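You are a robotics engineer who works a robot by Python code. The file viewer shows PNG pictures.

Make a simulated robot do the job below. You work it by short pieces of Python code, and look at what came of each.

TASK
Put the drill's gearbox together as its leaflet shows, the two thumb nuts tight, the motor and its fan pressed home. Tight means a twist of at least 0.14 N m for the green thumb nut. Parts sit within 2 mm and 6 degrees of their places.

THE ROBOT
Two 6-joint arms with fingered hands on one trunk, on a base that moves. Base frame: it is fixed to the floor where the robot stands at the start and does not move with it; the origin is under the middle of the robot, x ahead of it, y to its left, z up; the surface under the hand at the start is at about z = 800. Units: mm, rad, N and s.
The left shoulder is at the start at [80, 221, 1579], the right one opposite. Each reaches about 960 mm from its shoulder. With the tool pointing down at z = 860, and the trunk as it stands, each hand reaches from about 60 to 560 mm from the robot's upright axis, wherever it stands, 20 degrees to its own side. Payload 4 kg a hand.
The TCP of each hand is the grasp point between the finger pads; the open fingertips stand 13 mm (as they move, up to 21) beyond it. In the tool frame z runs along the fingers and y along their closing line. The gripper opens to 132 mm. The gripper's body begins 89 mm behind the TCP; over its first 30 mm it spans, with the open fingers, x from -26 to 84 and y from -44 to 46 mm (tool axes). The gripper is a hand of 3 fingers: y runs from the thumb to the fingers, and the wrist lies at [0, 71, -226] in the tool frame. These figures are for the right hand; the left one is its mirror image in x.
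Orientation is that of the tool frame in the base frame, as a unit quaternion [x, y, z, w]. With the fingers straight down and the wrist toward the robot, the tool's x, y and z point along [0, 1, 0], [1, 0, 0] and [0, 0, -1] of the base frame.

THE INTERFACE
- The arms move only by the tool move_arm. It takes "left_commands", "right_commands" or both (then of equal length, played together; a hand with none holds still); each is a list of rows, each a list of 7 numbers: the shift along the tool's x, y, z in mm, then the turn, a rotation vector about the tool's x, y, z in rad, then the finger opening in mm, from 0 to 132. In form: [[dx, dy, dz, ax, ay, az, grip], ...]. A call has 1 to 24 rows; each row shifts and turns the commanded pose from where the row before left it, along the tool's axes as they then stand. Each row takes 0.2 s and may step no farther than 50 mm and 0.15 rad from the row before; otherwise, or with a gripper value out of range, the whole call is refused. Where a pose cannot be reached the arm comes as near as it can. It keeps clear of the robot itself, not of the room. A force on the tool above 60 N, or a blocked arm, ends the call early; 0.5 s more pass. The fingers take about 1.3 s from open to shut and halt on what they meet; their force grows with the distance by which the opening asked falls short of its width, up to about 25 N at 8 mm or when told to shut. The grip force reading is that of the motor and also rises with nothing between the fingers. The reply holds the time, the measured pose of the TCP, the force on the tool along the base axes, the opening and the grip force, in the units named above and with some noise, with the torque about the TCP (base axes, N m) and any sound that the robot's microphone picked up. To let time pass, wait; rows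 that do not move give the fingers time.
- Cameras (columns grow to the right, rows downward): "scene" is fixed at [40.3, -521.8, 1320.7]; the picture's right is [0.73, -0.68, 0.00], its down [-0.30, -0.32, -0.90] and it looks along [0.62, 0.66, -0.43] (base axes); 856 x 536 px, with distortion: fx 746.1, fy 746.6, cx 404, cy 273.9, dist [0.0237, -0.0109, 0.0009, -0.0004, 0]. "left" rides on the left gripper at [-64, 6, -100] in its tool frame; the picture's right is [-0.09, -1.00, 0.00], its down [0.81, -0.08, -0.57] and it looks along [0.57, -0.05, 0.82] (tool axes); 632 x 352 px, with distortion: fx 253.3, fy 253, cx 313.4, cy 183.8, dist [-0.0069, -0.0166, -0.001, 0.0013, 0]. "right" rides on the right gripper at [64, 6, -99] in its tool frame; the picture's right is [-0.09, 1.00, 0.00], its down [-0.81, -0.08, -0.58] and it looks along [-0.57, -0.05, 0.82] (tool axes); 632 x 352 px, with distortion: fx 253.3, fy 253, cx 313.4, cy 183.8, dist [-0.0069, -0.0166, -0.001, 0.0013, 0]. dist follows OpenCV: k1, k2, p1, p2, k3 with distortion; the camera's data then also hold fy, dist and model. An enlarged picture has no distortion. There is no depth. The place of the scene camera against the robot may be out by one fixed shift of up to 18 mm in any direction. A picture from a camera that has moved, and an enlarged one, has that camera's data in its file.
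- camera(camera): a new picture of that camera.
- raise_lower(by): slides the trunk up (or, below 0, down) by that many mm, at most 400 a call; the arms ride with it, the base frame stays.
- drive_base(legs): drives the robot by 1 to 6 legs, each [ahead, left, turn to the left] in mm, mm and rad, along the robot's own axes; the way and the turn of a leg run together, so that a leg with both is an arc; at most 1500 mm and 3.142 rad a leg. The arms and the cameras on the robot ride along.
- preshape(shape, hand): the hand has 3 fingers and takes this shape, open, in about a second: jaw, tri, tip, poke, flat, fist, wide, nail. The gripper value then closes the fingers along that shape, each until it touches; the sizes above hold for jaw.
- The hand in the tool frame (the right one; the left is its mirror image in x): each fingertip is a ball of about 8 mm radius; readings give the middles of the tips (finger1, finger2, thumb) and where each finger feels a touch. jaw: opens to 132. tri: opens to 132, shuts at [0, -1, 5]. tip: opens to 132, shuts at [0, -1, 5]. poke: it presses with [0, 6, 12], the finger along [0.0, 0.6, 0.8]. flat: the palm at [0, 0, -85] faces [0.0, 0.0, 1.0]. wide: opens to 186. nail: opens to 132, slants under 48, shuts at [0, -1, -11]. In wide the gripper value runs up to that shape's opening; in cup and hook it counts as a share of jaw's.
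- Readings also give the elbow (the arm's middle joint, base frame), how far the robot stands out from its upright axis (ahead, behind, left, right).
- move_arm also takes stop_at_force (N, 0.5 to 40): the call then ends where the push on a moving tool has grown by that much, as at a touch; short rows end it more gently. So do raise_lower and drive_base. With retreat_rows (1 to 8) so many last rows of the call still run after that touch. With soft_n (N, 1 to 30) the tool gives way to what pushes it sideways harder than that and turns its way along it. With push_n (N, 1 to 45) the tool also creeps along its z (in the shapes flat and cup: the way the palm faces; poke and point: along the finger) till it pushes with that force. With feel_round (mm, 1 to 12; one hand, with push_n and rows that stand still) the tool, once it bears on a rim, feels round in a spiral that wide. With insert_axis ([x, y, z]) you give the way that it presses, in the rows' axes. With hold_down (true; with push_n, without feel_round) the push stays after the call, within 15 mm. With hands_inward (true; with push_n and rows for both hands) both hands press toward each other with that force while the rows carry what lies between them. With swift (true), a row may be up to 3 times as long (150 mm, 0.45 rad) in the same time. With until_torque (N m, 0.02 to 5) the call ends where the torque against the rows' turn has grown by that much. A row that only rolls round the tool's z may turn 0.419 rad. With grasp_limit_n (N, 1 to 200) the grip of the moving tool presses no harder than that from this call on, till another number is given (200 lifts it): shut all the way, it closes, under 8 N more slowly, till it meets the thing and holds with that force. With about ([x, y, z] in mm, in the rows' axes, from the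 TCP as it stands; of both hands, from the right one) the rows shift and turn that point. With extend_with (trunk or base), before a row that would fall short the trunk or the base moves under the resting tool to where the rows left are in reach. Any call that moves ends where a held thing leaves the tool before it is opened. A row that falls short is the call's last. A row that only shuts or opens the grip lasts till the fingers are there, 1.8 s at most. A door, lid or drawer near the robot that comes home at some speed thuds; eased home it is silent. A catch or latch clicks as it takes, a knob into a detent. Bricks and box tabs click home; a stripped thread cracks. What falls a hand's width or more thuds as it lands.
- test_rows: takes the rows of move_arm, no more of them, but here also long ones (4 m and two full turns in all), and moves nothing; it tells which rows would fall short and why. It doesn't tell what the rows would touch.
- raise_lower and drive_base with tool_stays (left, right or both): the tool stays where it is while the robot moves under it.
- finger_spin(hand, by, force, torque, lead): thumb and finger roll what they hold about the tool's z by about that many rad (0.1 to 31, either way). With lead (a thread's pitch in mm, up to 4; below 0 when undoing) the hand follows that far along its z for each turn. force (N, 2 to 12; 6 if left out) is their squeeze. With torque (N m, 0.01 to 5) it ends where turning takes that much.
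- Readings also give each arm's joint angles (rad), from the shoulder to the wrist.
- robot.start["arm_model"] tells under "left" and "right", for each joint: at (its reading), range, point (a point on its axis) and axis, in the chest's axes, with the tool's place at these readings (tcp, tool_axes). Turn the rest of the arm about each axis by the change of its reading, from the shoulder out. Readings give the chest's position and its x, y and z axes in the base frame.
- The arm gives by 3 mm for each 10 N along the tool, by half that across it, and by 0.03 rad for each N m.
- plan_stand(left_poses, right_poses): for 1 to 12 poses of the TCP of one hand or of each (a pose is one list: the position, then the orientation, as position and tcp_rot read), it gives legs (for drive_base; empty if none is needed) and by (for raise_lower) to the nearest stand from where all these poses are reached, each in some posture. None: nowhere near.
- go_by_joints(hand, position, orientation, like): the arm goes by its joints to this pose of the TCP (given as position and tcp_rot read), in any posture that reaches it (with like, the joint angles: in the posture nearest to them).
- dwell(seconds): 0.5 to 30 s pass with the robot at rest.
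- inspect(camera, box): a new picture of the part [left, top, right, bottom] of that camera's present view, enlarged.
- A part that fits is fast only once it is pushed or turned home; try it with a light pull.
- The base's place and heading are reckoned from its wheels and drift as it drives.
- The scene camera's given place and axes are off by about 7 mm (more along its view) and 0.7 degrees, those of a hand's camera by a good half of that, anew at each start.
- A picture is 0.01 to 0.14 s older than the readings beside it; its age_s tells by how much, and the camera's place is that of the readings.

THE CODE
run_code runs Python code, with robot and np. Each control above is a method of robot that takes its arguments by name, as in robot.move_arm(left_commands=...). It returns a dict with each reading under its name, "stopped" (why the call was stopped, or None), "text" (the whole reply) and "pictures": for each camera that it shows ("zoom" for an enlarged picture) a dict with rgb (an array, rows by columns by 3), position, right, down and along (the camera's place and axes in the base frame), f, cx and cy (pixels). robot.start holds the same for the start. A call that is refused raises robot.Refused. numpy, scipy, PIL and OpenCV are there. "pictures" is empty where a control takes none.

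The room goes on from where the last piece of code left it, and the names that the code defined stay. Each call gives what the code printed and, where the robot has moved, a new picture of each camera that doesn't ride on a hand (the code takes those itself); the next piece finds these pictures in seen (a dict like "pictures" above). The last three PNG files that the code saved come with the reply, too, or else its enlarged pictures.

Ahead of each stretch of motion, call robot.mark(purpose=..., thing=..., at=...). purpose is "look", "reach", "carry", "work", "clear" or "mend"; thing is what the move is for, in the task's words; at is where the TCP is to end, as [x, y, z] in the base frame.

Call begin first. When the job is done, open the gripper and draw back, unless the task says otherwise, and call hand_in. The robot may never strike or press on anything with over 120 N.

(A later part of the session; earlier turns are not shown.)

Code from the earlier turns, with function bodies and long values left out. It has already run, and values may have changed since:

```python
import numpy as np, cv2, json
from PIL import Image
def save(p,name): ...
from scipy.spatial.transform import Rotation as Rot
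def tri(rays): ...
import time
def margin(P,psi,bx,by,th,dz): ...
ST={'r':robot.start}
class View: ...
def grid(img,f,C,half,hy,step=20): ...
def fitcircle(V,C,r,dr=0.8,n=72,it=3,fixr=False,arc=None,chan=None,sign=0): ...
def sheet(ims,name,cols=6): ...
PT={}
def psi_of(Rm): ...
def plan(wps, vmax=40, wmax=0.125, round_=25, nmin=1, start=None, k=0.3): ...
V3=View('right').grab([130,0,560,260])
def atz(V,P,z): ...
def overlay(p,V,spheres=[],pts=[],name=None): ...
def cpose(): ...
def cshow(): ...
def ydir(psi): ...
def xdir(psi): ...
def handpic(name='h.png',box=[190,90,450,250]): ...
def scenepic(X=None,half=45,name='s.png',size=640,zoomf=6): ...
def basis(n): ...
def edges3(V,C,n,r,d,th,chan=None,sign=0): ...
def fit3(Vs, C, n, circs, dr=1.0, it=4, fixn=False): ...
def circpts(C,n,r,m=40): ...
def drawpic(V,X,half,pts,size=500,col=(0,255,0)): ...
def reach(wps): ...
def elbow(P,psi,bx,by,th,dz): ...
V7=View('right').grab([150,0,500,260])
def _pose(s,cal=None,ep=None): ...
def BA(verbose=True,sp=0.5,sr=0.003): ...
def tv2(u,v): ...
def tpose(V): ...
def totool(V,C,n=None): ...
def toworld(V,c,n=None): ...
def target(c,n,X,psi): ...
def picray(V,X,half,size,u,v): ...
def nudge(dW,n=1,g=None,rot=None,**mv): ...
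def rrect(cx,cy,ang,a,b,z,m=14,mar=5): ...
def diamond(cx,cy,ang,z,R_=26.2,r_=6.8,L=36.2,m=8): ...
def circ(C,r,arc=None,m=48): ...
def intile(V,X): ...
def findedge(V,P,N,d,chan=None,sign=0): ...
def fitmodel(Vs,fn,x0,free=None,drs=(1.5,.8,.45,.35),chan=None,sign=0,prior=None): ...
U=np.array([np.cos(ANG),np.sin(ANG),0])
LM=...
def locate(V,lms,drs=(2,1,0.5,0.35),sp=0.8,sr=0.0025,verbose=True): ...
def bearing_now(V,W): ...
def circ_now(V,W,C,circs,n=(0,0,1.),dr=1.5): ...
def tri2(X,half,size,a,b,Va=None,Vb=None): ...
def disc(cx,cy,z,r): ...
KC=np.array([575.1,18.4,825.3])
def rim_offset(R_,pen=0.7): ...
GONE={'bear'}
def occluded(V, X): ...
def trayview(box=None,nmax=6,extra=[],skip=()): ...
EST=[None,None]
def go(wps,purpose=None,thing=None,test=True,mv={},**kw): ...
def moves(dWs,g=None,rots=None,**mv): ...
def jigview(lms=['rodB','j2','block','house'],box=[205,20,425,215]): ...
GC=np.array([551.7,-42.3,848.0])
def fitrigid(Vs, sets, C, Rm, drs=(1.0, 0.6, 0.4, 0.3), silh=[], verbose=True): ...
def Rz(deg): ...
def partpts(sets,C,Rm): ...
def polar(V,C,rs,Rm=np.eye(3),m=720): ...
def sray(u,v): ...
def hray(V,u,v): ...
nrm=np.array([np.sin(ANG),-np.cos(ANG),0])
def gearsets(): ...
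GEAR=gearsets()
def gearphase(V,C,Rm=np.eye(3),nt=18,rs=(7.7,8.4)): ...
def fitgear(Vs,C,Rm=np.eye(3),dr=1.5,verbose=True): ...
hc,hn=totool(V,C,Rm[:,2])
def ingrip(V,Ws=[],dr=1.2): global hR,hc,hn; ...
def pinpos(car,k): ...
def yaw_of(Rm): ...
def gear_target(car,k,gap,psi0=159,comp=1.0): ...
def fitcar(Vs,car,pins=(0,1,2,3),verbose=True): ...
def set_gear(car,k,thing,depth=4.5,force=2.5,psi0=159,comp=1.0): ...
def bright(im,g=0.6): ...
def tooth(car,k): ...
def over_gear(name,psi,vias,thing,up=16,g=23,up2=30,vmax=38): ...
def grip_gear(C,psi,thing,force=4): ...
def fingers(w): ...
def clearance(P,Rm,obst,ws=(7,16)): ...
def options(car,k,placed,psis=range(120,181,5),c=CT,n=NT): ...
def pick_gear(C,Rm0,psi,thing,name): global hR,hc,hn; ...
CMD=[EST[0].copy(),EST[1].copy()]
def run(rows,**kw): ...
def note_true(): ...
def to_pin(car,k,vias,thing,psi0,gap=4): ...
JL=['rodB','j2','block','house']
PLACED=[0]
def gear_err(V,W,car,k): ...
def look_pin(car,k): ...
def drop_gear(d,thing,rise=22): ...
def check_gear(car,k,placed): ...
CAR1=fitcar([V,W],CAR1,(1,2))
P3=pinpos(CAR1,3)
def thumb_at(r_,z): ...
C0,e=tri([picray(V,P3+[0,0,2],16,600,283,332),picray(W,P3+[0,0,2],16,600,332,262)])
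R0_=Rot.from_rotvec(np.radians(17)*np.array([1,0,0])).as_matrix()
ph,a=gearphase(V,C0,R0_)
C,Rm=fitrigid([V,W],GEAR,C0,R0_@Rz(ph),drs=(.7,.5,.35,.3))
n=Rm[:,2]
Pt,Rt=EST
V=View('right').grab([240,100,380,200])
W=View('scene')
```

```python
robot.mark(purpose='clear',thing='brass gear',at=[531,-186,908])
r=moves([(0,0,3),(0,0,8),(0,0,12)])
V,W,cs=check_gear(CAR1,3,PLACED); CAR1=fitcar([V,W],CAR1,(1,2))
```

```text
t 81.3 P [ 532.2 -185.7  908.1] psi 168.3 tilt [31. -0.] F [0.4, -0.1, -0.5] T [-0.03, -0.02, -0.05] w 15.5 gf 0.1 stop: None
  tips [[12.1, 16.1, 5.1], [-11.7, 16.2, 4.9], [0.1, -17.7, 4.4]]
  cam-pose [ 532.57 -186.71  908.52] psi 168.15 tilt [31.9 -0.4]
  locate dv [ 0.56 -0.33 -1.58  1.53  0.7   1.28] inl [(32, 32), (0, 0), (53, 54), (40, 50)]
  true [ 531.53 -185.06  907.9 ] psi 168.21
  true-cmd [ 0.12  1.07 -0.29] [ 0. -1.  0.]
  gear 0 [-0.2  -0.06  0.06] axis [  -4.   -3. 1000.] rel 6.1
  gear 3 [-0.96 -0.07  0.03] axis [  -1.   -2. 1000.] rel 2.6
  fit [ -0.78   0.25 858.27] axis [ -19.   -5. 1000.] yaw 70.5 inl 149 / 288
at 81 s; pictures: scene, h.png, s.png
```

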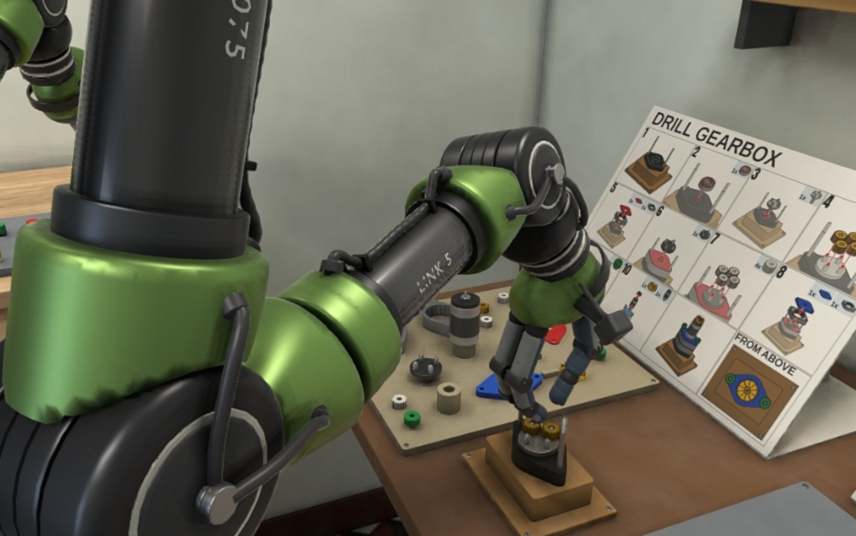

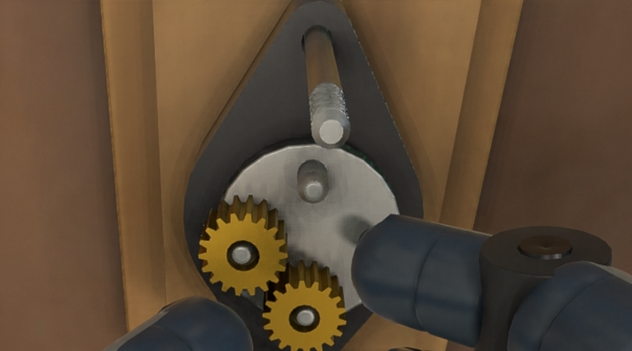

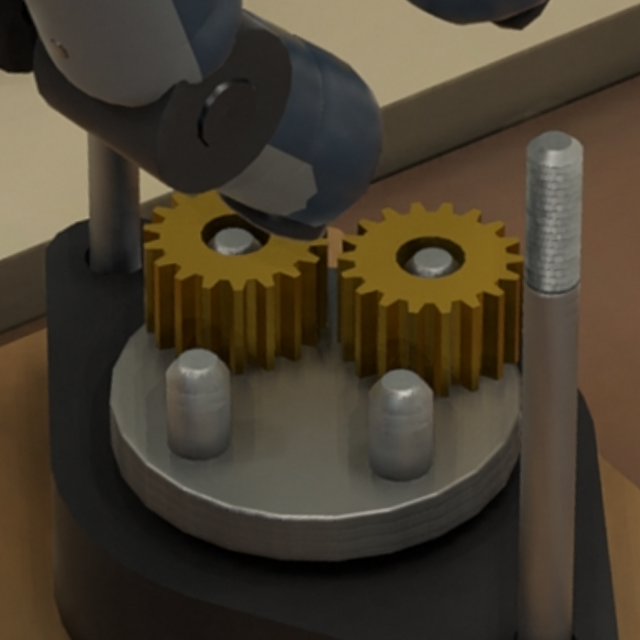

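```python
REL=4.7
def dia_obst(a,b,zt):
    c=(PT[a]+PT[b])/2; u=(PT[a]-c)
    return [(c+u*t,26-19*abs(t),zt) for t in (-1,-.75,-.5,-.25,0,.25,.5,.75,1)]
def tray_obst(excl=()):
    ob=[]; ex=set(excl)|GONE
    for n in ['b1','b2','b3','b4','w1','w2','w3','w4']:
        if n not in ex: ob.append((PT[n],8.85,819))
    for n in ['nut1','nut2']:
        if n not in ex: ob.append((PT[n],9.6,822))
    if 'mot' not in ex: ob+=[(PT['mot'],18,887),(PT['mot'],2,898)]
    ob+=[(PT['mot'],13.5,830),(GC,13.5,835),(KC,13.5,816)]
    if 'kc' not in ex: ob.append((KC,19.5,835))
    if 'fan' not in ex: ob.append((PT['fan'],16,820))
    for a,b,z in (('r1A','r1B',827),('r2A','r2B',827),('blA','blB',817),('redA','redB',811)):
        if a not in ex: ob+=dia_obst(a,b,z)
    for c in [(700,-45),(687,-82)]:
        for t in (-6,0,6): ob.append((np.array([*c,0])+t*nrm,4.5,817))
    return ob
def leaf_clear(P,Rm,w):
    m=1e9
    for a,b,r_ in fingers(w):
        for X in (P+Rm@np.array(a),P+Rm@np.array(b)): m=min(m,(798.5+(X[2]-808)*0.577-X@nrm)*0.866-r_)
    return m
NT=np.array([0,-0.043,-1.]); NT/=np.linalg.norm(NT); CT=np.array([-0.4,2.8,3.4])
def pick_options(name,psis=range(100,216,10)):
    out=[]
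    for psi in psis:
        Pg,Rg=target(CT,NT,PT[name],psi); q,e,mg=margin(Pg,psi,96.5,-61.6,0.44,-116)
        out.append((psi,round(float(clearance(Pg,Rg,tray_obst([name]),(7,23))),1),round(float(leaf_clear(Pg,Rg,23)),1),round(float(mg if e<1 else -e),2)))
    return out
for n in ['b2','b1','w1','w2','w3','w4']: print(n,pick_options(n))
```

```text
b2 [(100, 14.4, 98.5, -9.58), (110, 9.0, 95.7, -3.46), (120, 3.8, 92.2, 0.4), (130, -0.2, 89.1, 0.45), (140, -2.4, 85.8, 0.45), (150, -2.8, 83.7, 0.78), (160, -1.2, 83.1, 0.86), (170, -0.4, 83.9, 0.91), (180, -2.4, 86.1, 0.71), (190, -2.5, 89.3, 0.48), (200, -1.7, 92.4, 0.21), (210, -1.0, 95.7, -7.24)]
b1 [(100, 8.7, 24.3, -42.99), (110, 5.3, 21.5, -36.75), (120, 2.3, 18.0, -30.19), (130, 1.5, 14.9, -23.46), (140, 1.5, 11.6, -16.75), (150, 2.3, 9.5, -10.27), (160, 2.1, 8.9, -4.22), (170, 1.5, 9.7, 0.3), (180, 1.6, 11.8, 0.46), (190, 2.7, 15.1, 0.43), (200, 5.9, 18.2, 0.1), (210, 9.6, 21.4, -2.32)]
w1 [(100, 14.2, 63.1, -29.34), (110, 12.2, 60.3, -23.17), (120, 9.0, 56.7, -16.61), (130, 5.6, 53.7, -9.81), (140, 2.7, 50.3, -2.94), (150, 1.2, 48.3, 0.42), (160, 1.3, 47.6, 0.56), (170, 1.6, 48.4, 0.66), (180, 2.6, 50.6, 0.72), (190, 1.5, 53.8, 0.46), (200, 1.3, 56.9, 0.17), (210, 1.7, 60.2, -12.57)]
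w2 [(100, -6.4, 110.7, 0.37), (110, -6.6, 107.9, 0.43), (120, -6.6, 104.3, 0.41), (130, -6.3, 101.3, 0.43), (140, -6.5, 97.9, 0.43), (150, -6.6, 95.9, 0.78), (160, -6.5, 95.2, 0.88), (170, -6.1, 96.0, 0.86), (180, -4.5, 98.2, 0.66), (190, -5.4, 101.4, 0.42), (200, -1.6, 104.5, 0.17), (210, -5.3, 107.8, -11.32)]
w3 [(100, -11.5, 136.2, 0.22), (110, -11.5, 133.3, 0.31), (120, -11.5, 129.8, 0.41), (130, -11.5, 126.8, 0.42), (140, -7.7, 123.4, 0.63), (150, -0.8, 121.4, 0.73), (160, -0.4, 120.7, 0.84), (170, -3.2, 121.5, 0.74), (180, -5.2, 123.7, 0.53), (190, -6.3, 126.9, 0.3), (200, -6.2, 130.0, 0.04), (210, -5.4, 133.3, -4.89)]
w4 [(100, 3.4, 263.6, 0.01), (110, 3.9, 260.8, 0.09), (120, 0.0, 257.3, 0.19), (130, -1.8, 254.2, 0.29), (140, -1.5, 250.9, 0.4), (150, 1.0, 248.8, 0.51), (160, 5.3, 248.2, 0.63), (170, 7.9, 249.0, 0.75), (180, 3.6, 251.2, 0.77), (190, 1.0, 254.4, 0.69), (200, -0.6, 257.5, 0.46), (210, -4.1, 260.8, 0.2)]
at 81 s; pictures: none, as the robot has not moved
```

```python
Pt,Rt=EST
W=View('scene').grab([480,300,610,440]); V.grab([330,110,600,260],4)
sheet([drawpic(W,Pt+[0,0,25],50,[],700),Image.fromarray(V.full['rgb']).resize((1264,704))],'sheet.png',2)
```

```text
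at 81 s; pictures: none, as the robot has not moved
```

View /workdir/runs/start0/sheet.png

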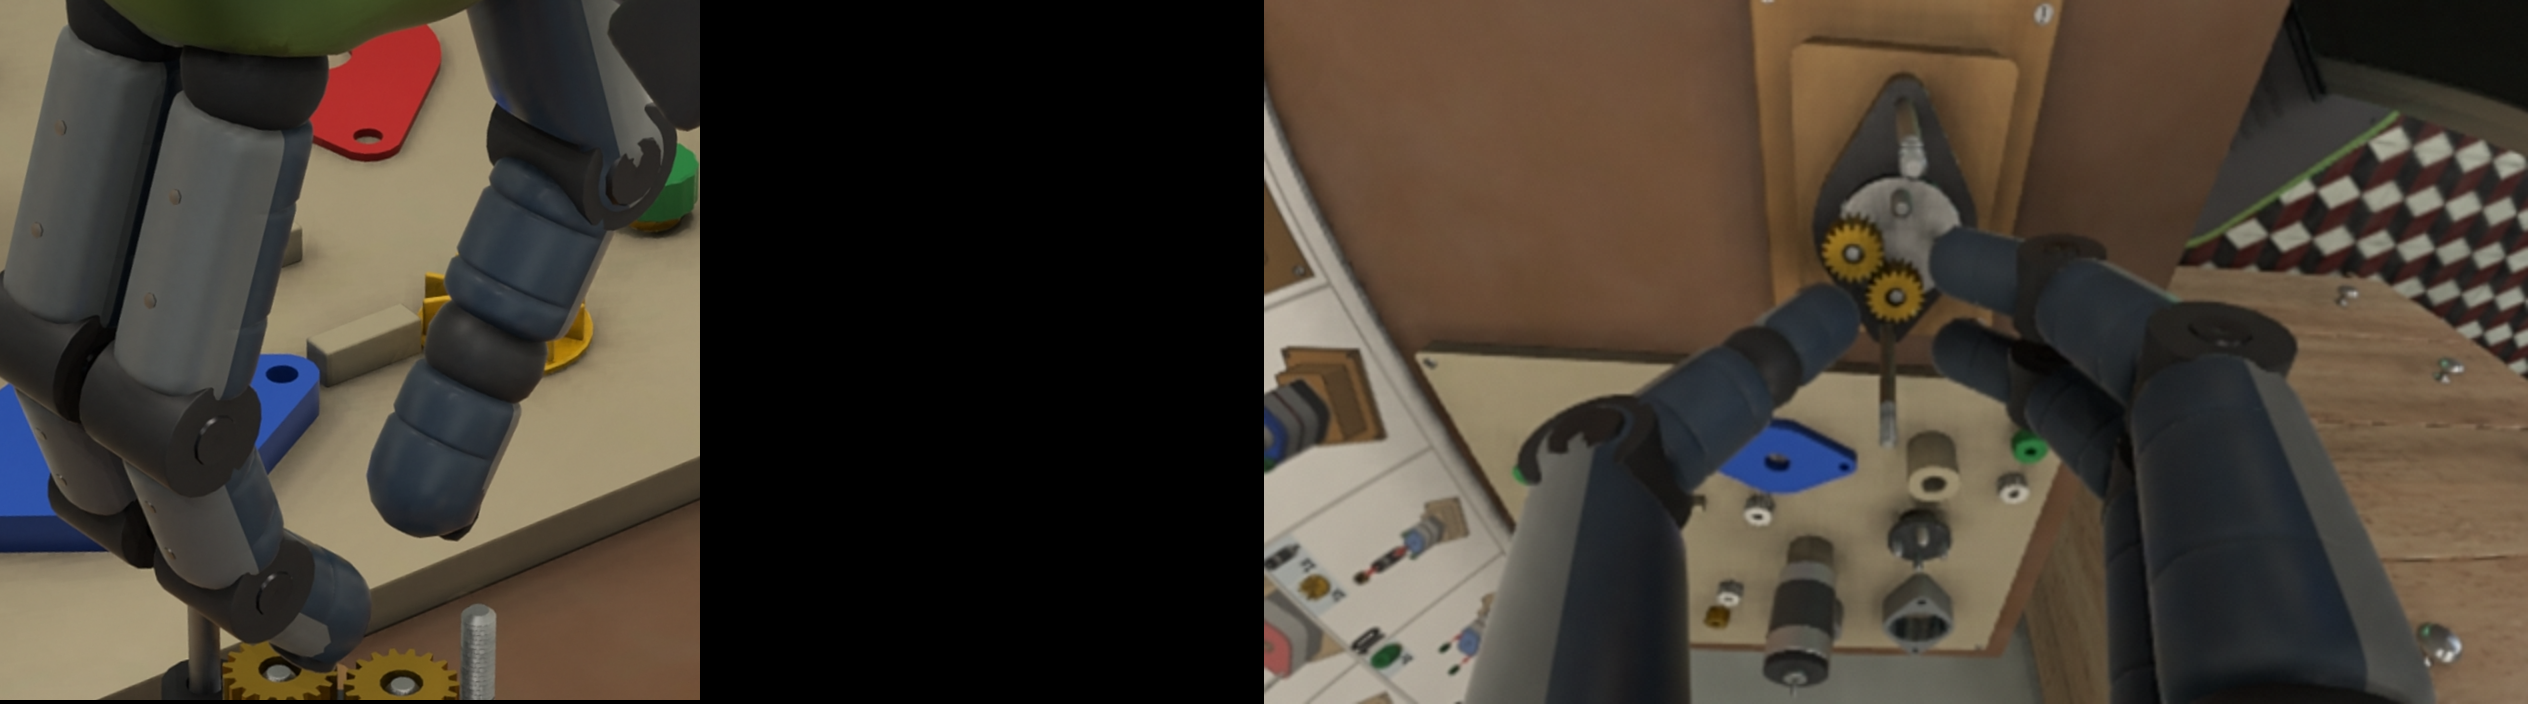

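```python
for a,b in (((274,594),(2062,243)),((214,440),(2226,325)),((634,172),(1586,428))):
    X,e=tri([picray(W,Pt+[0,0,25],50,700,*a),hray(V,(b[0]-1264)/2,b[1]/2)]); print(Rt.T@(X-Pt),e)
```

```text
[19.89 33.4  -9.21] [np.float64(0.3759126454476476), np.float64(0.37591264544768904)]
[ 20.47  45.79 -41.36] [np.float64(0.24885032578004582), np.float64(0.24885032578015234)]
[ 10.93 -45.44 -41.53] [np.float64(0.10077578686672949), np.float64(0.10077578686661008)]
at 81 s; pictures: none, as the robot has not moved
```

```python
def fingers(w):
    a=w/2+8; k=36.2+0.6*a
    return [((sx*12,a,5.2),(sx*12,a+17.4,-9.2),7.8) for sx in (1,-1)]+[((sx*12,a+17.4,-9.2),(sx*12,k,-41.4),8.8) for sx in (1,-1)]+[((sx*12,k,-41.4),(sx*12,30,-85),9.8) for sx in (1,-1)]+[((0,-a-1,4),(0,-a-14,-17),8),((0,-a-14,-17),(0,-k,-41.5),10),((0,-k,-41.5),(0,-25,-85),11),((-3.5,-a-3.7,13.3),(3.5,-a-3.7,13.3),1.2)]
for n in ['b2','b1','w1','w2','w3','w4']: print(n,pick_options(n,range(110,201,10)))
print(options(CAR1,2,[0,3])); print(options(CAR1,1,[0,2,3]))
V,C=over_gear('b2',170,[((531,-185,935),168,20),((700,-60,935),168,21),((748,70,905),170,21)],'brass gear',up=14,g=21,up2=25)
```

```text
b2 [(110, 11.3, 93.2, -3.46), (120, 5.9, 90.8, 0.4), (130, 1.7, 88.9, 0.45), (140, -0.8, 87.7, 0.45), (150, -1.3, 86.5, 0.78), (160, 0.4, 86.1, 0.86), (170, 1.3, 86.6, 0.91), (180, -0.8, 87.6, 0.71), (190, -1.6, 88.8, 0.48), (200, -2.9, 90.7, 0.21)]
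b1 [(110, 4.5, 19.0, -36.75), (120, 1.6, 16.5, -30.19), (130, 0.6, 14.7, -23.46), (140, 1.1, 13.5, -16.75), (150, 3.3, 12.3, -10.27), (160, 3.0, 11.9, -4.22), (170, 1.1, 12.4, 0.3), (180, 0.8, 13.4, 0.46), (190, 2.2, 14.6, 0.43), (200, 5.3, 16.5, 0.1)]
w1 [(110, 11.7, 57.8, -23.17), (120, 8.4, 55.3, -16.61), (130, 4.8, 53.5, -9.81), (140, 1.6, 52.3, -2.94), (150, -0.2, 51.1, 0.42), (160, -0.1, 50.7, 0.56), (170, 1.5, 51.2, 0.66), (180, 3.5, 52.2, 0.72), (190, 1.0, 53.4, 0.46), (200, -0.1, 55.3, 0.17)]
w2 [(110, -6.1, 105.4, 0.43), (120, -5.7, 102.9, 0.41), (130, -5.4, 101.1, 0.43), (140, -5.6, 99.9, 0.43), (150, -5.9, 98.7, 0.78), (160, -5.7, 98.3, 0.88), (170, -5.1, 98.8, 0.86), (180, -3.1, 99.8, 0.66), (190, 0.5, 101.0, 0.42), (200, 5.1, 102.9, 0.17)]
w3 [(110, -9.8, 130.8, 0.31), (120, -9.8, 128.4, 0.41), (130, -9.8, 126.6, 0.42), (140, -6.0, 125.4, 0.63), (150, 1.0, 124.2, 0.73), (160, -0.9, 123.7, 0.84), (170, -3.8, 124.2, 0.74), (180, -6.0, 125.3, 0.53), (190, -6.7, 126.5, 0.3), (200, -6.7, 128.3, 0.04)]
w4 [(110, 4.9, 258.3, 0.09), (120, 1.0, 255.9, 0.19), (130, -0.8, 254.0, 0.29), (140, -0.5, 252.8, 0.4), (150, 2.0, 251.6, 0.51), (160, 6.3, 251.2, 0.63), (170, 7.4, 251.7, 0.75), (180, 4.6, 252.7, 0.77), (190, 2.0, 254.0, 0.69), (200, -1.2, 255.8, 0.46)]
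[(120, 1.25, 6.3), (125, 1.5, 7.7), (130, 1.75, 9.0), (135, 2.25, 9.7), (140, 2.0, 8.4), (145, 1.5, 7.1), (150, 1.25, 5.8), (155, 1.25, 4.5), (160, 1.25, 3.2), (165, 0.0, 1.9), (170, 0.0, 0.7), (175, 0.0, -0.4), (180, 0.0, -1.4)]
[(120, 0.0, 5.8), (125, 0.0, 8.7), (130, 0.0, 11.4), (135, 0.0, 13.9), (140, 0.0, 16.4), (145, 0.0, 18.9), (150, 0.0, 21.3), (155, 0.0, 22.5), (160, 0.0, 22.3), (165, 0.0, 21.0), (170, 0.0, 19.7), (175, 0.0, 18.5), (180, 0.0, 16.8)]
t 85.0 P [755.6  81.6 836.1] psi 169.6 tilt [ -7. -35.] F [0.0, 0.3, -0.3] T [0.0, 0.0, 0.03] w 19.5 gf 0.1 stop: None
  tips [[11.6, 17.9, 5.1], [-12.5, 17.4, 5.1], [-0.1, -18.6, 3.4]]
  cam-pose [755.72  80.02 835.85] psi 169.46 tilt [ -7.7 -37.4]
  lm ['w2', 'r2B', 'redA', 'b1', 's1', 'r1A']
  locate dv [ 0.75  6.32  2.55 -2.29  0.2   1.62] inl [(6, 29), (32, 32), (3, 13), (3, 11), (5, 17), (21, 32)]
  true [757.54  80.57 834.66] psi 169.54
  fit [219.08 265.86 817.84] axis [   7.    5. 1000.] yaw 0.6 inl 91 / 108
  moved by [-0.59 -0.   -1.14]
at 85 s; pictures: scene, h.png
```

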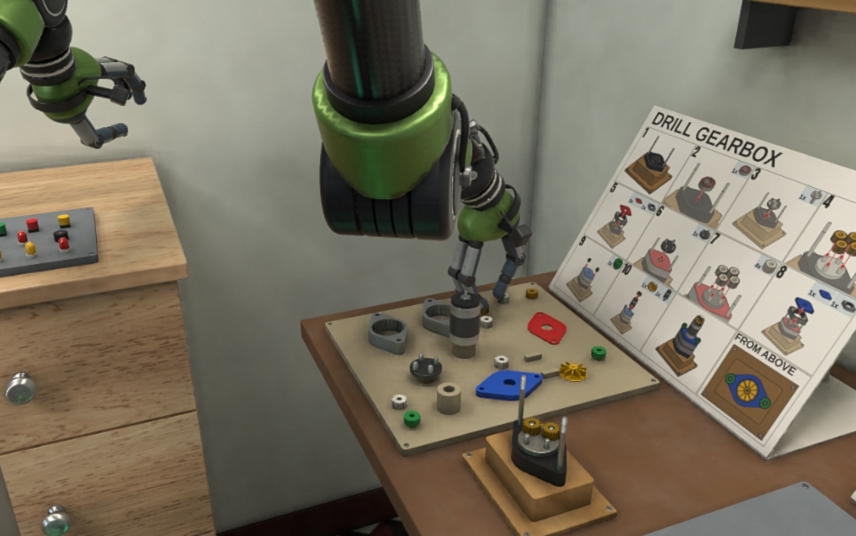

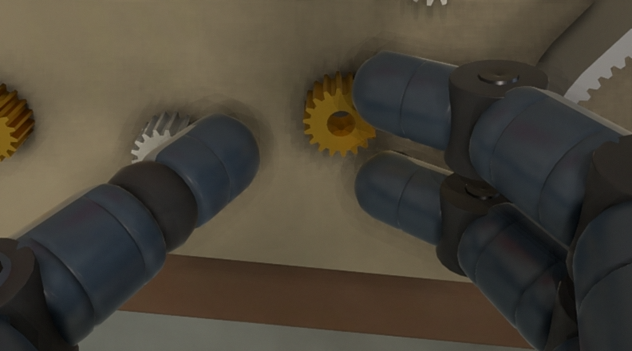

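```python
_locate0=locate
def locate(V,lms,drs=(1.0,0.7,0.5,0.35),**k):
    L=[LM[l] if isinstance(l,str) else l for l in lms]; best=None
    P=np.concatenate([l[0] for l in L]); N=np.concatenate([l[1] for l in L]); ok=intile(V,P); P,N=P[ok][::2],N[ok][::2]
    V.dv=np.zeros(6); g=np.arange(-4.2,4.21,0.35); sh=np.array([(a,b,c) for a in g for b in g for c in (-1.5,0,1.5)])
    X=P[None]+sh[:,None,:]
    d=np.linalg.norm(np.sqrt(V.sample(X+0.25*N)+4)-np.sqrt(V.sample(X-0.25*N)+4),axis=-1)
    sc_=np.minimum(d,3).mean(1)*(1-0.004*(sh**2).sum(1)); s_=sh[sc_.argmax()]
    V.dv[3:]=V.R0.T@(-s_)
    return _locate0(V,lms,drs=drs,**k)
V=trayview([270,100,365,175],skip=['b2']); note_true()
C,Rm0=fitgear([V],PT['b2']); print('  moved by',C-PT['b2'])
```

```text
lm ['w2', 'r2B', 'redA', 'b1', 's1', 'r1A']
  locate dv [ 0.34  1.93 -2.49 -2.28  0.91  0.5 ] inl [(23, 32), (32, 32), (31, 32), (21, 32), (28, 32), (23, 32)]
  true [757.99  80.4  836.02] psi 169.64
  true-cmd [ 5.44 -0.51 -0.54] [-0.  4. -6.]
  fit [219.63 265.61 819.25] axis [   1.    9. 1000.] yaw 0.7 inl 90 / 108
  moved by [-0.04 -0.25  0.27]
at 85 s; pictures: 799_zoom.png, 800_zoom.png, 801_zoom.png
```

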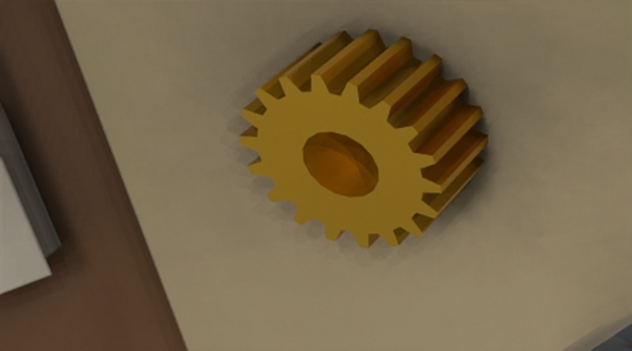

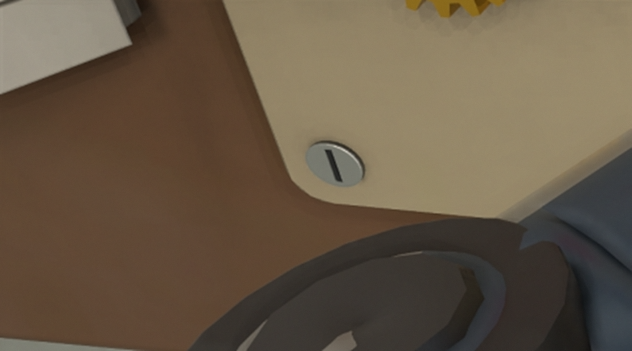

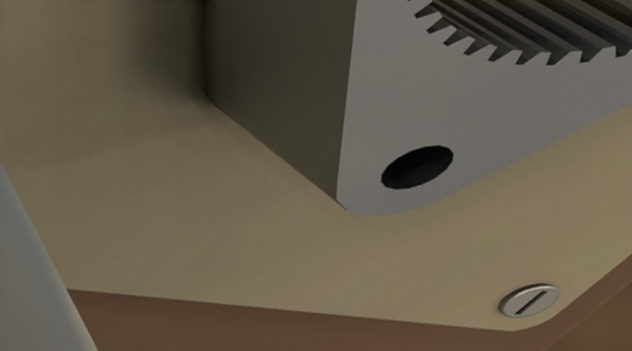

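```python
def foff(P): return np.array([0.008*(P[0]-535)+0.0125*(P[1]+185),-0.001*(P[0]-535),-0.002*(P[1]+185)])
def go(wps,purpose=None,thing=None,test=True,mv={},**kw):
    f0=foff(EST[0]); w2=[(np.array(w[0],float)-(foff(w[0])-f0),w[1],w[2]) for w in wps]
    rows,out=plan(w2,start=tuple(EST),**kw)
    if test:
        t=robot.test_rows(right_commands=rows[:24])['text']
        if not t.startswith('every row'): print(t); raise RuntimeError('reach')
    if purpose: robot.mark(purpose=purpose,thing=thing,at=[float(x) for x in wps[-1][0]])
    EST[0]=EST[0]+(foff(wps[-1][0])-f0)
    return run(rows,**mv)
def note_true(): pass
def grip_gear(C,psi,thing,force=2.5,g=20):
    Pg,Rg=target(CT,NT,np.r_[C[:2],819.05],psi)
    rows,out=plan([(Pg+[0,0,8],Rg,g),(Pg+[0,0,3],Rg,g)],start=tuple(EST),vmax=5,round_=2)
    d=Rg.T@np.array([0,0,-1.3]); rows+=[[*map(float,d),0,0,0,g]]*5
    robot.mark(purpose='reach',thing=thing,at=[float(x) for x in Pg])
    r=run(rows,stop_at_force=2)
    return run([[0,0,0,0,0,0,0]],grasp_limit_n=force)
r=grip_gear(C,170,'brass gear'); GONE.add('b2')
V=trayview([270,125,365,185],nmax=5); hc=CT.copy(); hR=EST[1].T@Rz(yaw_of(Rm0)); C,Rm=ingrip(V); handpic(box=[250,115,390,200])
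```

```text
t 87.0 P [750.1  81.5 825.7] psi 170.0 tilt [-11. -43.] F [0.7, -0.6, 0.5] T [-0.02, 0.0, 0.01] w 19.5 gf 0.1 stop: stopped in row 8 (right hand): the force on the tool changed by as much as was asked; the commanded pose now lies on the row's line, as far along as the tool got
  tips [[11.6, 17.9, 5.1], [-12.5, 17.4, 5.1], [-0.1, -18.6, 3.4]]
  > stopped in row 8 (right hand): the force on the tool changed by as much as was asked; the commanded pose now lies on the row's line, as far along as the tool got
  cam-pose [750.26  81.73 824.72] psi 170.08 tilt [-11.4 -43.5]
t 88.2 P [749.6  80.8 826.7] psi 170.0 tilt [-11. -43.] F [-0.1, 0.8, 0.3] T [0.0, -0.02, 0.01] w 4.9 gf 2.3 stop: None
  tips [[11.8, 10.5, 5.0], [-11.7, 12.3, 5.9], [-0.7, -11.1, 4.8]]
  > right_mean force: [0.08, 0.07, 0.57]
  > right_touch: [[6.2, 7.3, 5.5], [-8.3, 8.1, 6.7], [-1.2, -4.4, 5.8]]
  cam-pose [750.36  81.63 825.62] psi 170.12 tilt [-11.5 -44. ]
  lm ['w2', 'r2B', 'redA', 'b1', 's1']
  locate dv [ 1.36 -0.3  -0.72 -0.83 -0.35  0.48] inl [(22, 32), (32, 32), (32, 32), (20, 32), (29, 32)]
  true [751.19  81.25 824.98] psi 170.14
  fit [218.34 265.09 820.93] axis [-29. -60. 998.] yaw 1.0 inl 37 / 108
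  in hand [-0.43  2.64  3.93] [  69.  -27. -997.]
at 88 s; pictures: scene, h.png
```

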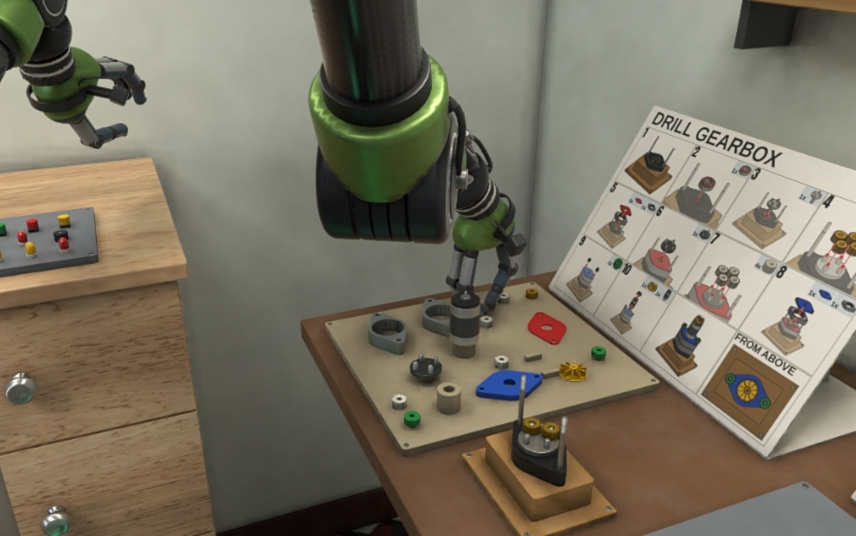

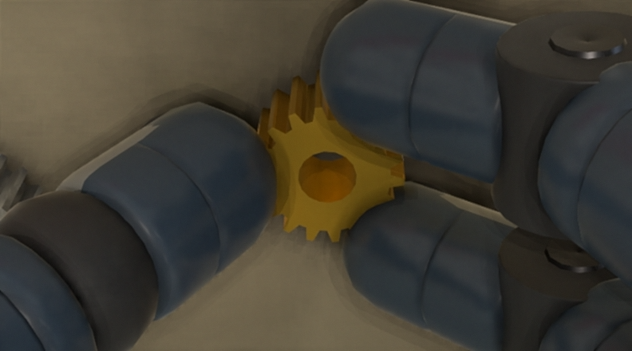

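```python
C,Rm0=fitgear([V],PT['b2']); print(C-PT['b2'],totool(V,C))
C=fitcircle(V,PT['b2'],3.22,2)[0]; Pg,Rg=target(CT,NT,np.r_[C[:2],819.05],170); d=Pg-EST[0]; print(d)
robot.mark(purpose='mend',thing='brass gear',at=[float(x) for x in Pg])
r=moves([(0,0,0),d*0.5,d*0.5,(0,0,0),(0,0,0)],g=[15,15,15,15,0])
V=trayview([270,125,365,185],nmax=5); C,Rm=fitgear([V],PT['b2']); print(C-PT['b2'],totool(V,C,Rm[:,2])); handpic(box=[250,115,390,200])
```

```text
fit [218.91 266.1  819.58] axis [ 92. -48. 995.] yaw 8.2 inl 34 / 108
[-0.76  0.24  0.6 ] [-1.54  2.31  5.3 ]
[ 0.36  0.94 -2.42]
t 90.5 P [749.2  83.3 825. ] psi 170.2 tilt [-12. -42.] F [-0.2, 0.1, 4.2] T [0.01, 0.07, 0.01] w 5.6 gf 2.4 stop: None
  tips [[12.4, 12.0, 5.5], [-12.1, 13.2, 5.2], [-0.7, -11.1, 4.8]]
  > right_mean force: [-1.3, -0.2, 4.56]
  > right_touch: [[8.2, 10.9, 11.3], [-7.6, 9.3, 8.7], [-0.1, -3.5, 5.4]]
  cam-pose [749.75  83.38 824.38] psi 170.10 tilt [-12.  -43.7]
  lm ['w2', 'r2B', 'redA', 'b1', 's1']
  locate dv [ 1.73 -0.43 -0.94 -1.73 -0.21  0.06] inl [(22, 32), (32, 32), (27, 32), (21, 32), (30, 32)]
  true [751.4   82.61 824.19] psi 170.13
  fit [218.61 264.27 822.86] axis [ 67.  -1. 998.] yaw 5.8 inl 28 / 108
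[-1.06 -1.59  3.88] (array([1.71, 2.08, 1.25]), array([-0.  , -0.11, -0.99]))
at 91 s; pictures: scene, h.png
```

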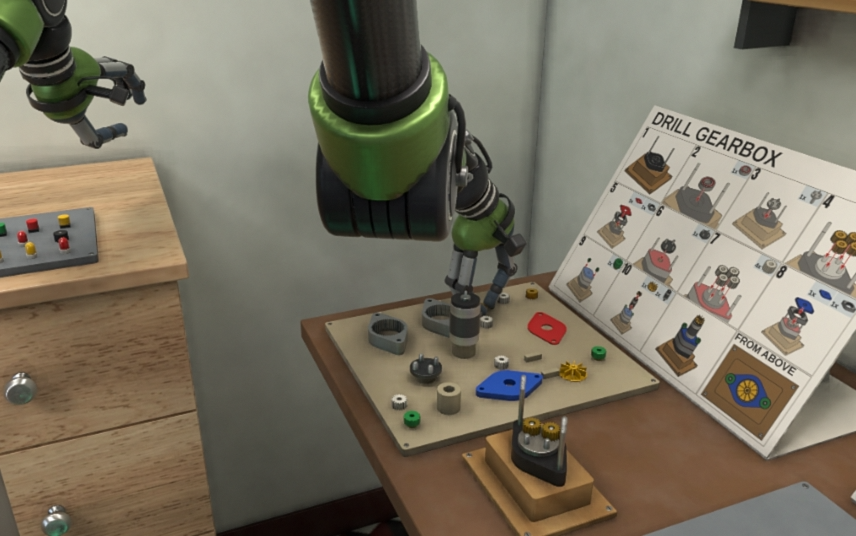

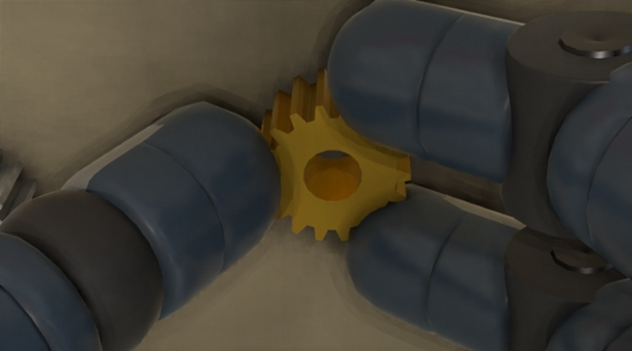

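```python
def vis_mask(V,X):
    # hidden by a fingertip?
    Pt,Rt=tpose(V) if V.cam=='right' else EST; o=V.pose()[0]; D=X-o; L=np.linalg.norm(D,axis=1); D=D/L[:,None]; ok=np.ones(len(X),bool)
    for t in np.array(ST['r']['right_fingertips']):
        for s_ in (0,.3,.6,1):
            c=Pt+Rt@(t+s_*(np.array([0,17.4,-14.4]) if t[1]>0 else np.array([0,-13,-21]))); al=(c-o)@D.T
            ok&=~((np.linalg.norm(np.cross(c-o,D),axis=1)<8.3)&(al<L+2))
    return ok
def gear_sets(V,C,Rm):
    o=Rm.T@(V.pose()[0]-C); t=o[:2]/np.linalg.norm(o[:2]); P,N=GEAR[1][:2]; rr=np.linalg.norm(P,axis=1)
    k=((P[:,:2]@t)/rr>0.55)&(rr>8.8); out=[]
    for P_,N_ in (GEAR[0][:2],GEAR[1][:2],(np.repeat(P[k],2,0)+[0,0,-10],np.repeat(N[k],2,0))):
        m=vis_mask(V,C+P_@Rm.T); out.append((P_[m],N_[m],None,0))
    return out
def fitgear2(V,C,Rm,W=None,span=2.4,verbose=True,dph=10):
    C=np.array(C,float); best=(-1,)
    g=np.arange(-span,span+.01,0.2); sh=np.array([(a,b,0) for a in g for b in g])
    for ph in np.arange(-dph,dph+.1,2.0):
        R2=Rm@Rz(ph); S_=gear_sets(V,C,R2)[:2]; P=np.concatenate([s[0] for s in S_])@R2.T+C; N=np.concatenate([s[1] for s in S_])@R2.T
        X=P[None]+sh[:,None,:]; d=np.linalg.norm(np.sqrt(V.sample(X+0.15*N)+4)-np.sqrt(V.sample(X-0.15*N)+4),axis=-1); sc_=np.minimum(d,1.5).mean(1)
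        if sc_.max()>best[0]: best=(sc_.max(),sh[sc_.argmax()],R2)
    C=C+best[1]; Rm=best[2]
    return fitrigid([V],gear_sets(V,C,Rm),C,Rm,drs=(.45,.35,.3),verbose=verbose)
def ingrip(V,Ws=[],name='g.png'):
    global hc,hn,hR
    Pt,Rt=tpose(V); C,Rm=fitgear2(V,Pt+Rt@hc,Rt@hR)
    hc,hR=Rt.T@(C-Pt),Rt.T@Rm; hn=hR[:,2]; print('  in hand',hc,np.round(hn*1000))
    if name: bright(drawpic(V,C-[0,0,2],14,partpts(gear_sets(V,C,Rm),C,Rm),420),0.7).save(name)
    return C,Rm
hc=np.array([-0.5,4.3,5.0]); hR=EST[1].T@Rz(0.7)
C,Rm=ingrip(V); print(C-PT['b2'])
```

```text
fit [216.63 266.78 818.93] axis [   6.   -6. 1000.] yaw 5.7 inl 76 / 95
  in hand [-0.45  4.65  5.05] [  11.  -52. -999.]
[-3.05  0.92 -0.04]
at 91 s; pictures: g.png
```

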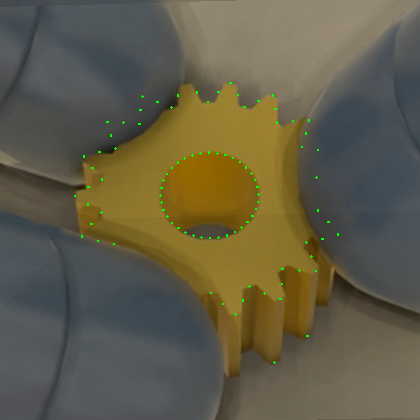

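```python
_f0=fingers
def fingers(w):
    a=w/2+8; return _f0(w)+[((sx*12-3.5,a+1,13.2),(sx*12+3.5,a+1,13.2),1.2) for sx in (1,-1)]
print(options(CAR1,2,PLACED,range(120,171,5),hc,hn))
def to_pin(car,k,vias,thing,psi0,gap=3,zc=936):
    Pg,Rg=gear_target(car,k,gap,psi0); print('psi',psi_of(Rg),options(car,k,PLACED,[round(psi_of(Rg))],hc,hn))
    r=go(vias+[((Pg[0],Pg[1],max(zc,Pg[2]+25)),Rg,0),(Pg,Rg,0)],'carry',thing,vmax=40,round_=24,k=0.25)
    V=jigview(JL); W=scenepic(car[0]+[0,0,14],30); e=gear_err(V,None,car,k); return V,W,e
P0=EST[0].copy()
V,W,e=to_pin(CAR1,2,[(P0+[0,0,45],EST[1],0),((735,40,915),165,0),((600,-135,940),150,0)],'brass gear',140)
```

```text
[(120, 0.0, 6.4), (125, 0.0, 7.9), (130, 0.0, 9.2), (135, 0.0, 7.9), (140, 2.75, 6.7), (145, 2.0, 5.4), (150, 1.5, 4.2), (155, 0.0, 3.0), (160, 0.0, 1.9), (165, 0.0, 0.8), (170, 0.0, -0.1)]
psi 139.693408458521 [(140, 2.75, 6.7)]
t 94.1 P [ 531.4 -197.7  892. ] psi 139.8 tilt [-33. -33.] F [-0.3, -0.3, -0.3] T [0.01, 0.01, -0.02] w 0.1 gf 2.6 stop: stopped in row 15 (right hand): the held thing left the tool; the commanded pose is now the measured one
  tips [[11.7, 6.8, 5.5], [-11.8, 7.6, 5.6], [0.3, -6.0, 4.1]]
  > stopped in row 15 (right hand): the held thing left the tool; the commanded pose is now the measured one
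  cam-pose [ 531.41 -200.11  892.98] psi 139.78 tilt [-37.2 -33.5]
  locate dv [-1.27  0.31  1.48  1.46  0.78  0.66] inl [(30, 30), (18, 24), (40, 52), (28, 33)]
  true [ 531.27 -198.23  892.98] psi 139.72
  fit [ -0.49 -12.99 886.6 ] axis [ -5. -77. 997.] yaw -15.5 inl 20 / 42
  in hand [-0.93  2.71  6.25] [  67.  -94. -993.]
  bottom vs pin [4.84 0.26 8.47] phase err 9.3
at 96 s; pictures: scene, s.png, g.png
```

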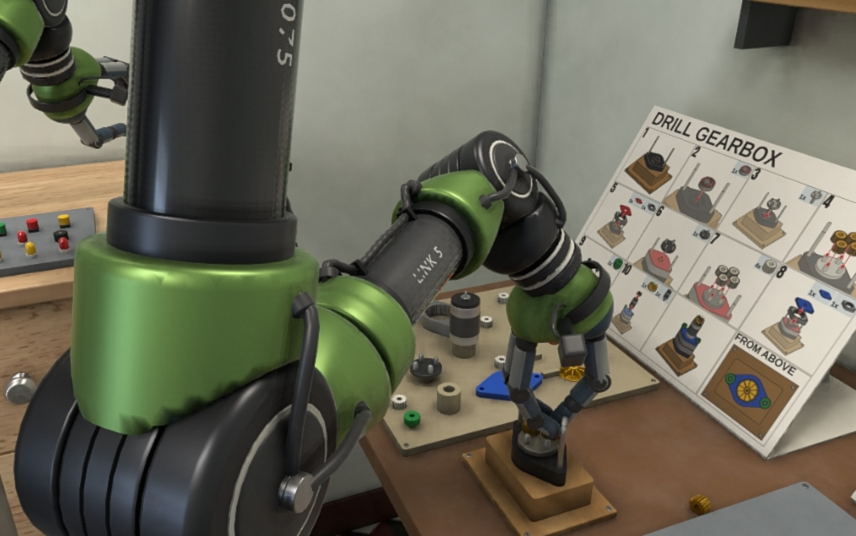

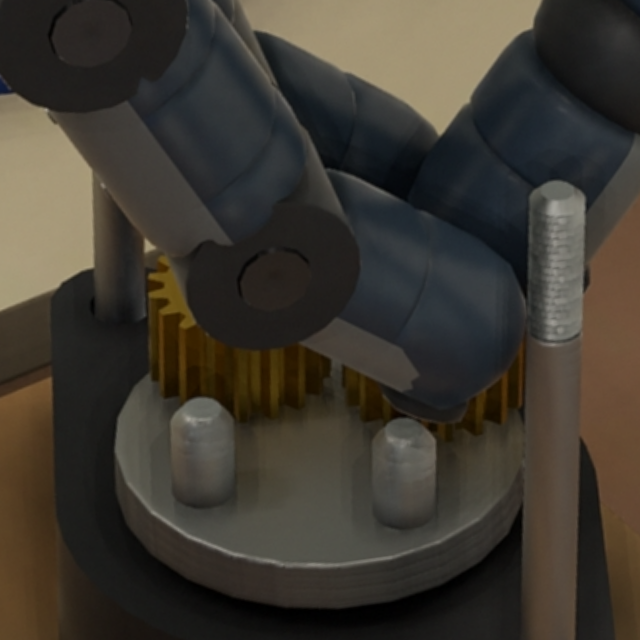

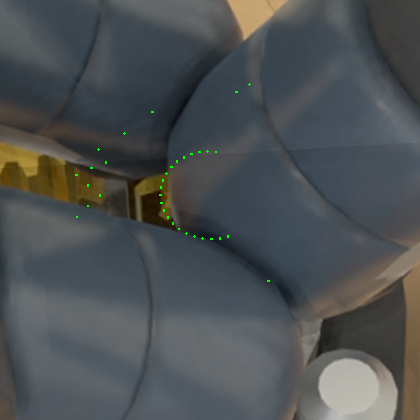

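```python
print(ST['r']['text'].split('chest axes')[1])
W2=View('scene'); o,d=sray(700,504); X=o+d*(808-o[2])/d[2]; print(X); W2.grab3(X,45)
sheet([drawpic(W2,X,22,[],560),grid(*W2.top(np.r_[X[:2],800],70,0.25,70),np.r_[X[:2],800],70,70,10)],'sheet.png')
save(V.full,'r2.png')
for Vx,uv,xp in ((V3,(458,133),20),(V3,(560,182),20.5),(V3,(95,243),11),(V7,(423,131),20),(V7,(535,170),20.5),(V7,(128,228),11)):
    o,d=hray(Vx,*uv); Pt,Rt=tpose(Vx); o=Rt.T@(o-Pt); d=Rt.T@d; print(o+d*(xp-o[0])/d[0])
```

```text
: [[0.9066, 0.4221, -0.0009], [-0.4221, 0.9066, -0.0001], [0.0008, 0.0005, 1.0]]
stopped in row 15 (right hand): the held thing left the tool; the commanded pose is now the measured one
[ 617.79 -309.38  808.  ]
[ 20.    48.76 -21.83]
[ 20.5   58.51 -51.55]
[ 11.   -59.55 -52.1 ]
[ 20.    38.8  -18.24]
[ 20.5   56.42 -46.12]
[ 11.   -52.93 -46.82]
at 98 s; pictures: sheet.png, r2.png
```

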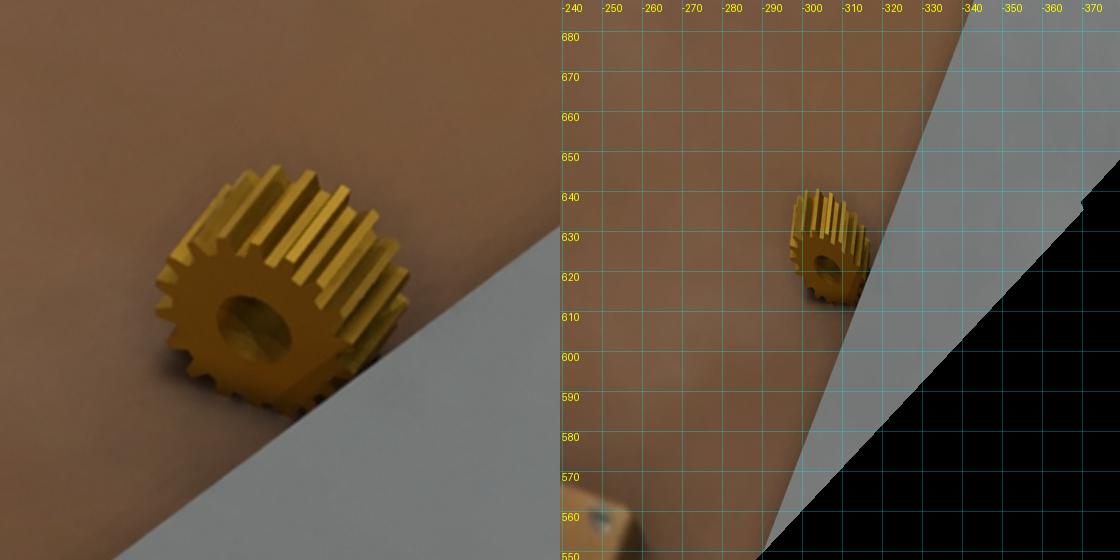

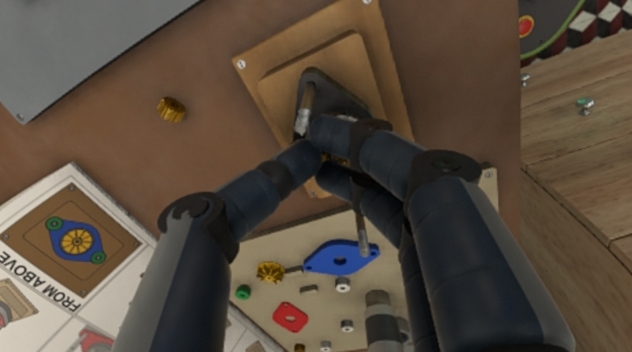

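```python
for i in range(3):
    r=robot.camera(camera='scene'); p=r['pictures']['scene']; I=p['rgb'].astype(int)
    m=(I[...,0]>I[...,2]*3.0)&(I[...,0]>70)&(I[...,1]>I[...,0]*0.62); m[:440]=False; m[:,:625]=False
    ys,xs=np.nonzero(m); print(r['text'][:40],len(xs),xs.mean() if len(xs) else None,ys.mean() if len(xs) else None); time.sleep(1.5)
save(p,'sc.png'); save(robot.camera(camera='right')['pictures']['right'],'r2.png')
```

```text
taken 182 701.1923076923077 502.34065934065933
taken 188 701.2712765957447 502.3404255319149
taken 190 701.1684210526316 502.35263157894735
at 105 s; pictures: sc.png, r2.png
```

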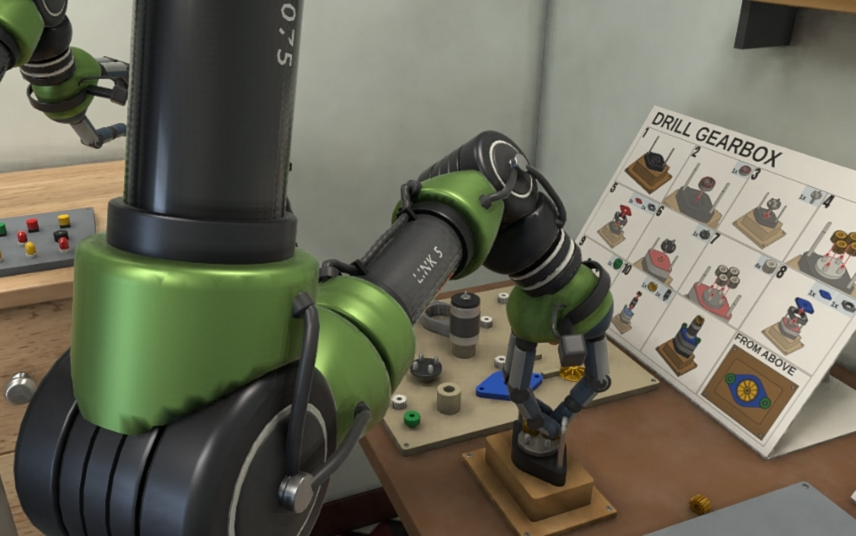

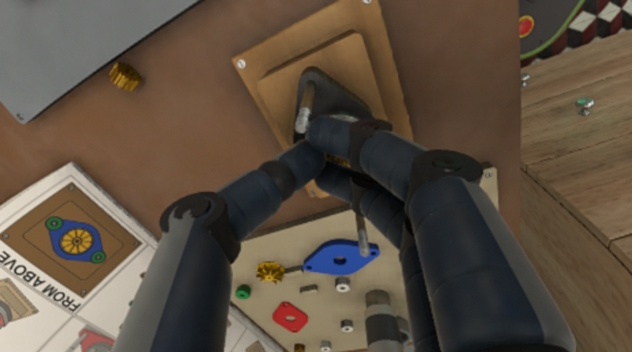

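```python
V=jigview(JL); X=np.array([619,-310,808.5]); V.grab3(X,22); W2=View('scene'); W2.grab3(X,22)
sheet([bright(drawpic(X_,X,20,[],560),0.75) for X_ in (V,W2)],'sheet.png')
```

```text
locate dv [-1.85  0.45 -0.03  1.62  0.63  0.65] inl [(31, 31), (18, 24), (46, 53), (29, 32)]
  true [ 531.28 -198.15  892.93] psi 139.82
at 109 s; pictures: sheet.png
```

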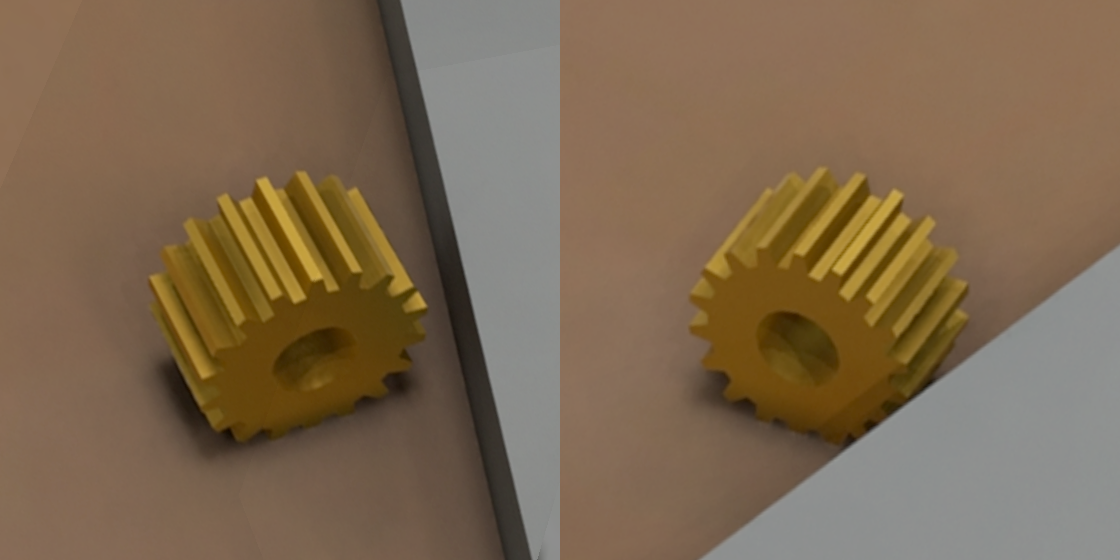

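```python
F0,e=tri([picray(V,X,20,560,315,358),picray(W2,X,20,560,238,349)]); print(F0,e)
best=None
for az in range(-30,30,5):
    n=-np.array([np.cos(np.radians(az)),np.sin(np.radians(az)),0]); a=np.cross([0,0,1.],n); R0_=np.array([a,np.cross(n,a),n]).T
    q=[np.linalg.norm(V.pic(X,20,560)[1](np.array([F0,F0-10*n])+[0,0,8.85])[1]-V.pic(X,20,560)[1](np.array([F0,F0-10*n])+[0,0,8.85])[0]-np.array([264-322,178-280]))]
    if best is None or q[0]<best[0]: best=(q[0],az,R0_)
print(best[:2]); R0_=best[2]; ph,a=gearphase(W2,F0,R0_)
C,Rm=fitrigid([V,W2],GEAR,F0,R0_@Rz(ph),drs=(.7,.5,.35,.3)); print(C,Rm[:,2])
GF,GN=C.copy(),Rm[:,2].copy()
def onplane(r,z): return r[0]+r[1]*(z-r[0][2])/r[1][2]
# plate's top edge: plane through the scene ray pair cut by hand rays
oa,da=picray(W2,X,20,560,143,558); _,db=picray(W2,X,20,560,558,248); nn=np.cross(da,db)
for uv in ((402,0),(528,558)):
    o,d=picray(V,X,20,560,*uv); Y=o+d*(nn@(oa-o))/(nn@d); print('edge',Y,Y@U)
for uv in ((378,0),(503,558)): print('foot',onplane(picray(V,X,20,560,*uv),799.0)@U)
print('gear centre',(GF-5*GN),(GF-5*GN)@U)
sheet([drawpic(X_,X,20,np.r_[partpts(GEAR,C,Rm),partpts(GEAR[1:],C-10*Rm[:,2],Rm)[::4]],560) for X_ in (V,W2)],'sheet.png')
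```

```text
[ 612.51 -309.25  806.97] [np.float64(0.057920036201335096), np.float64(0.05792003620143625)]
(np.float64(2.8007539272783135), -5)
  fit [  82.   -126.17  806.94] axis [-993.  114.   -5.] yaw -96.6 inl 151 / 216
[ 612.51 -309.17  806.94] [-0.99  0.11 -0.  ]
edge [ 638.34 -331.58  809.09] -81.79447854884327
edge [ 589.59 -312.57  808.75] -81.44478597347502
foot -81.82253200531524
foot -81.56665813170937
gear centre [ 617.47 -309.75  806.96] -68.85055995655964
at 109 s; pictures: sheet.png
```

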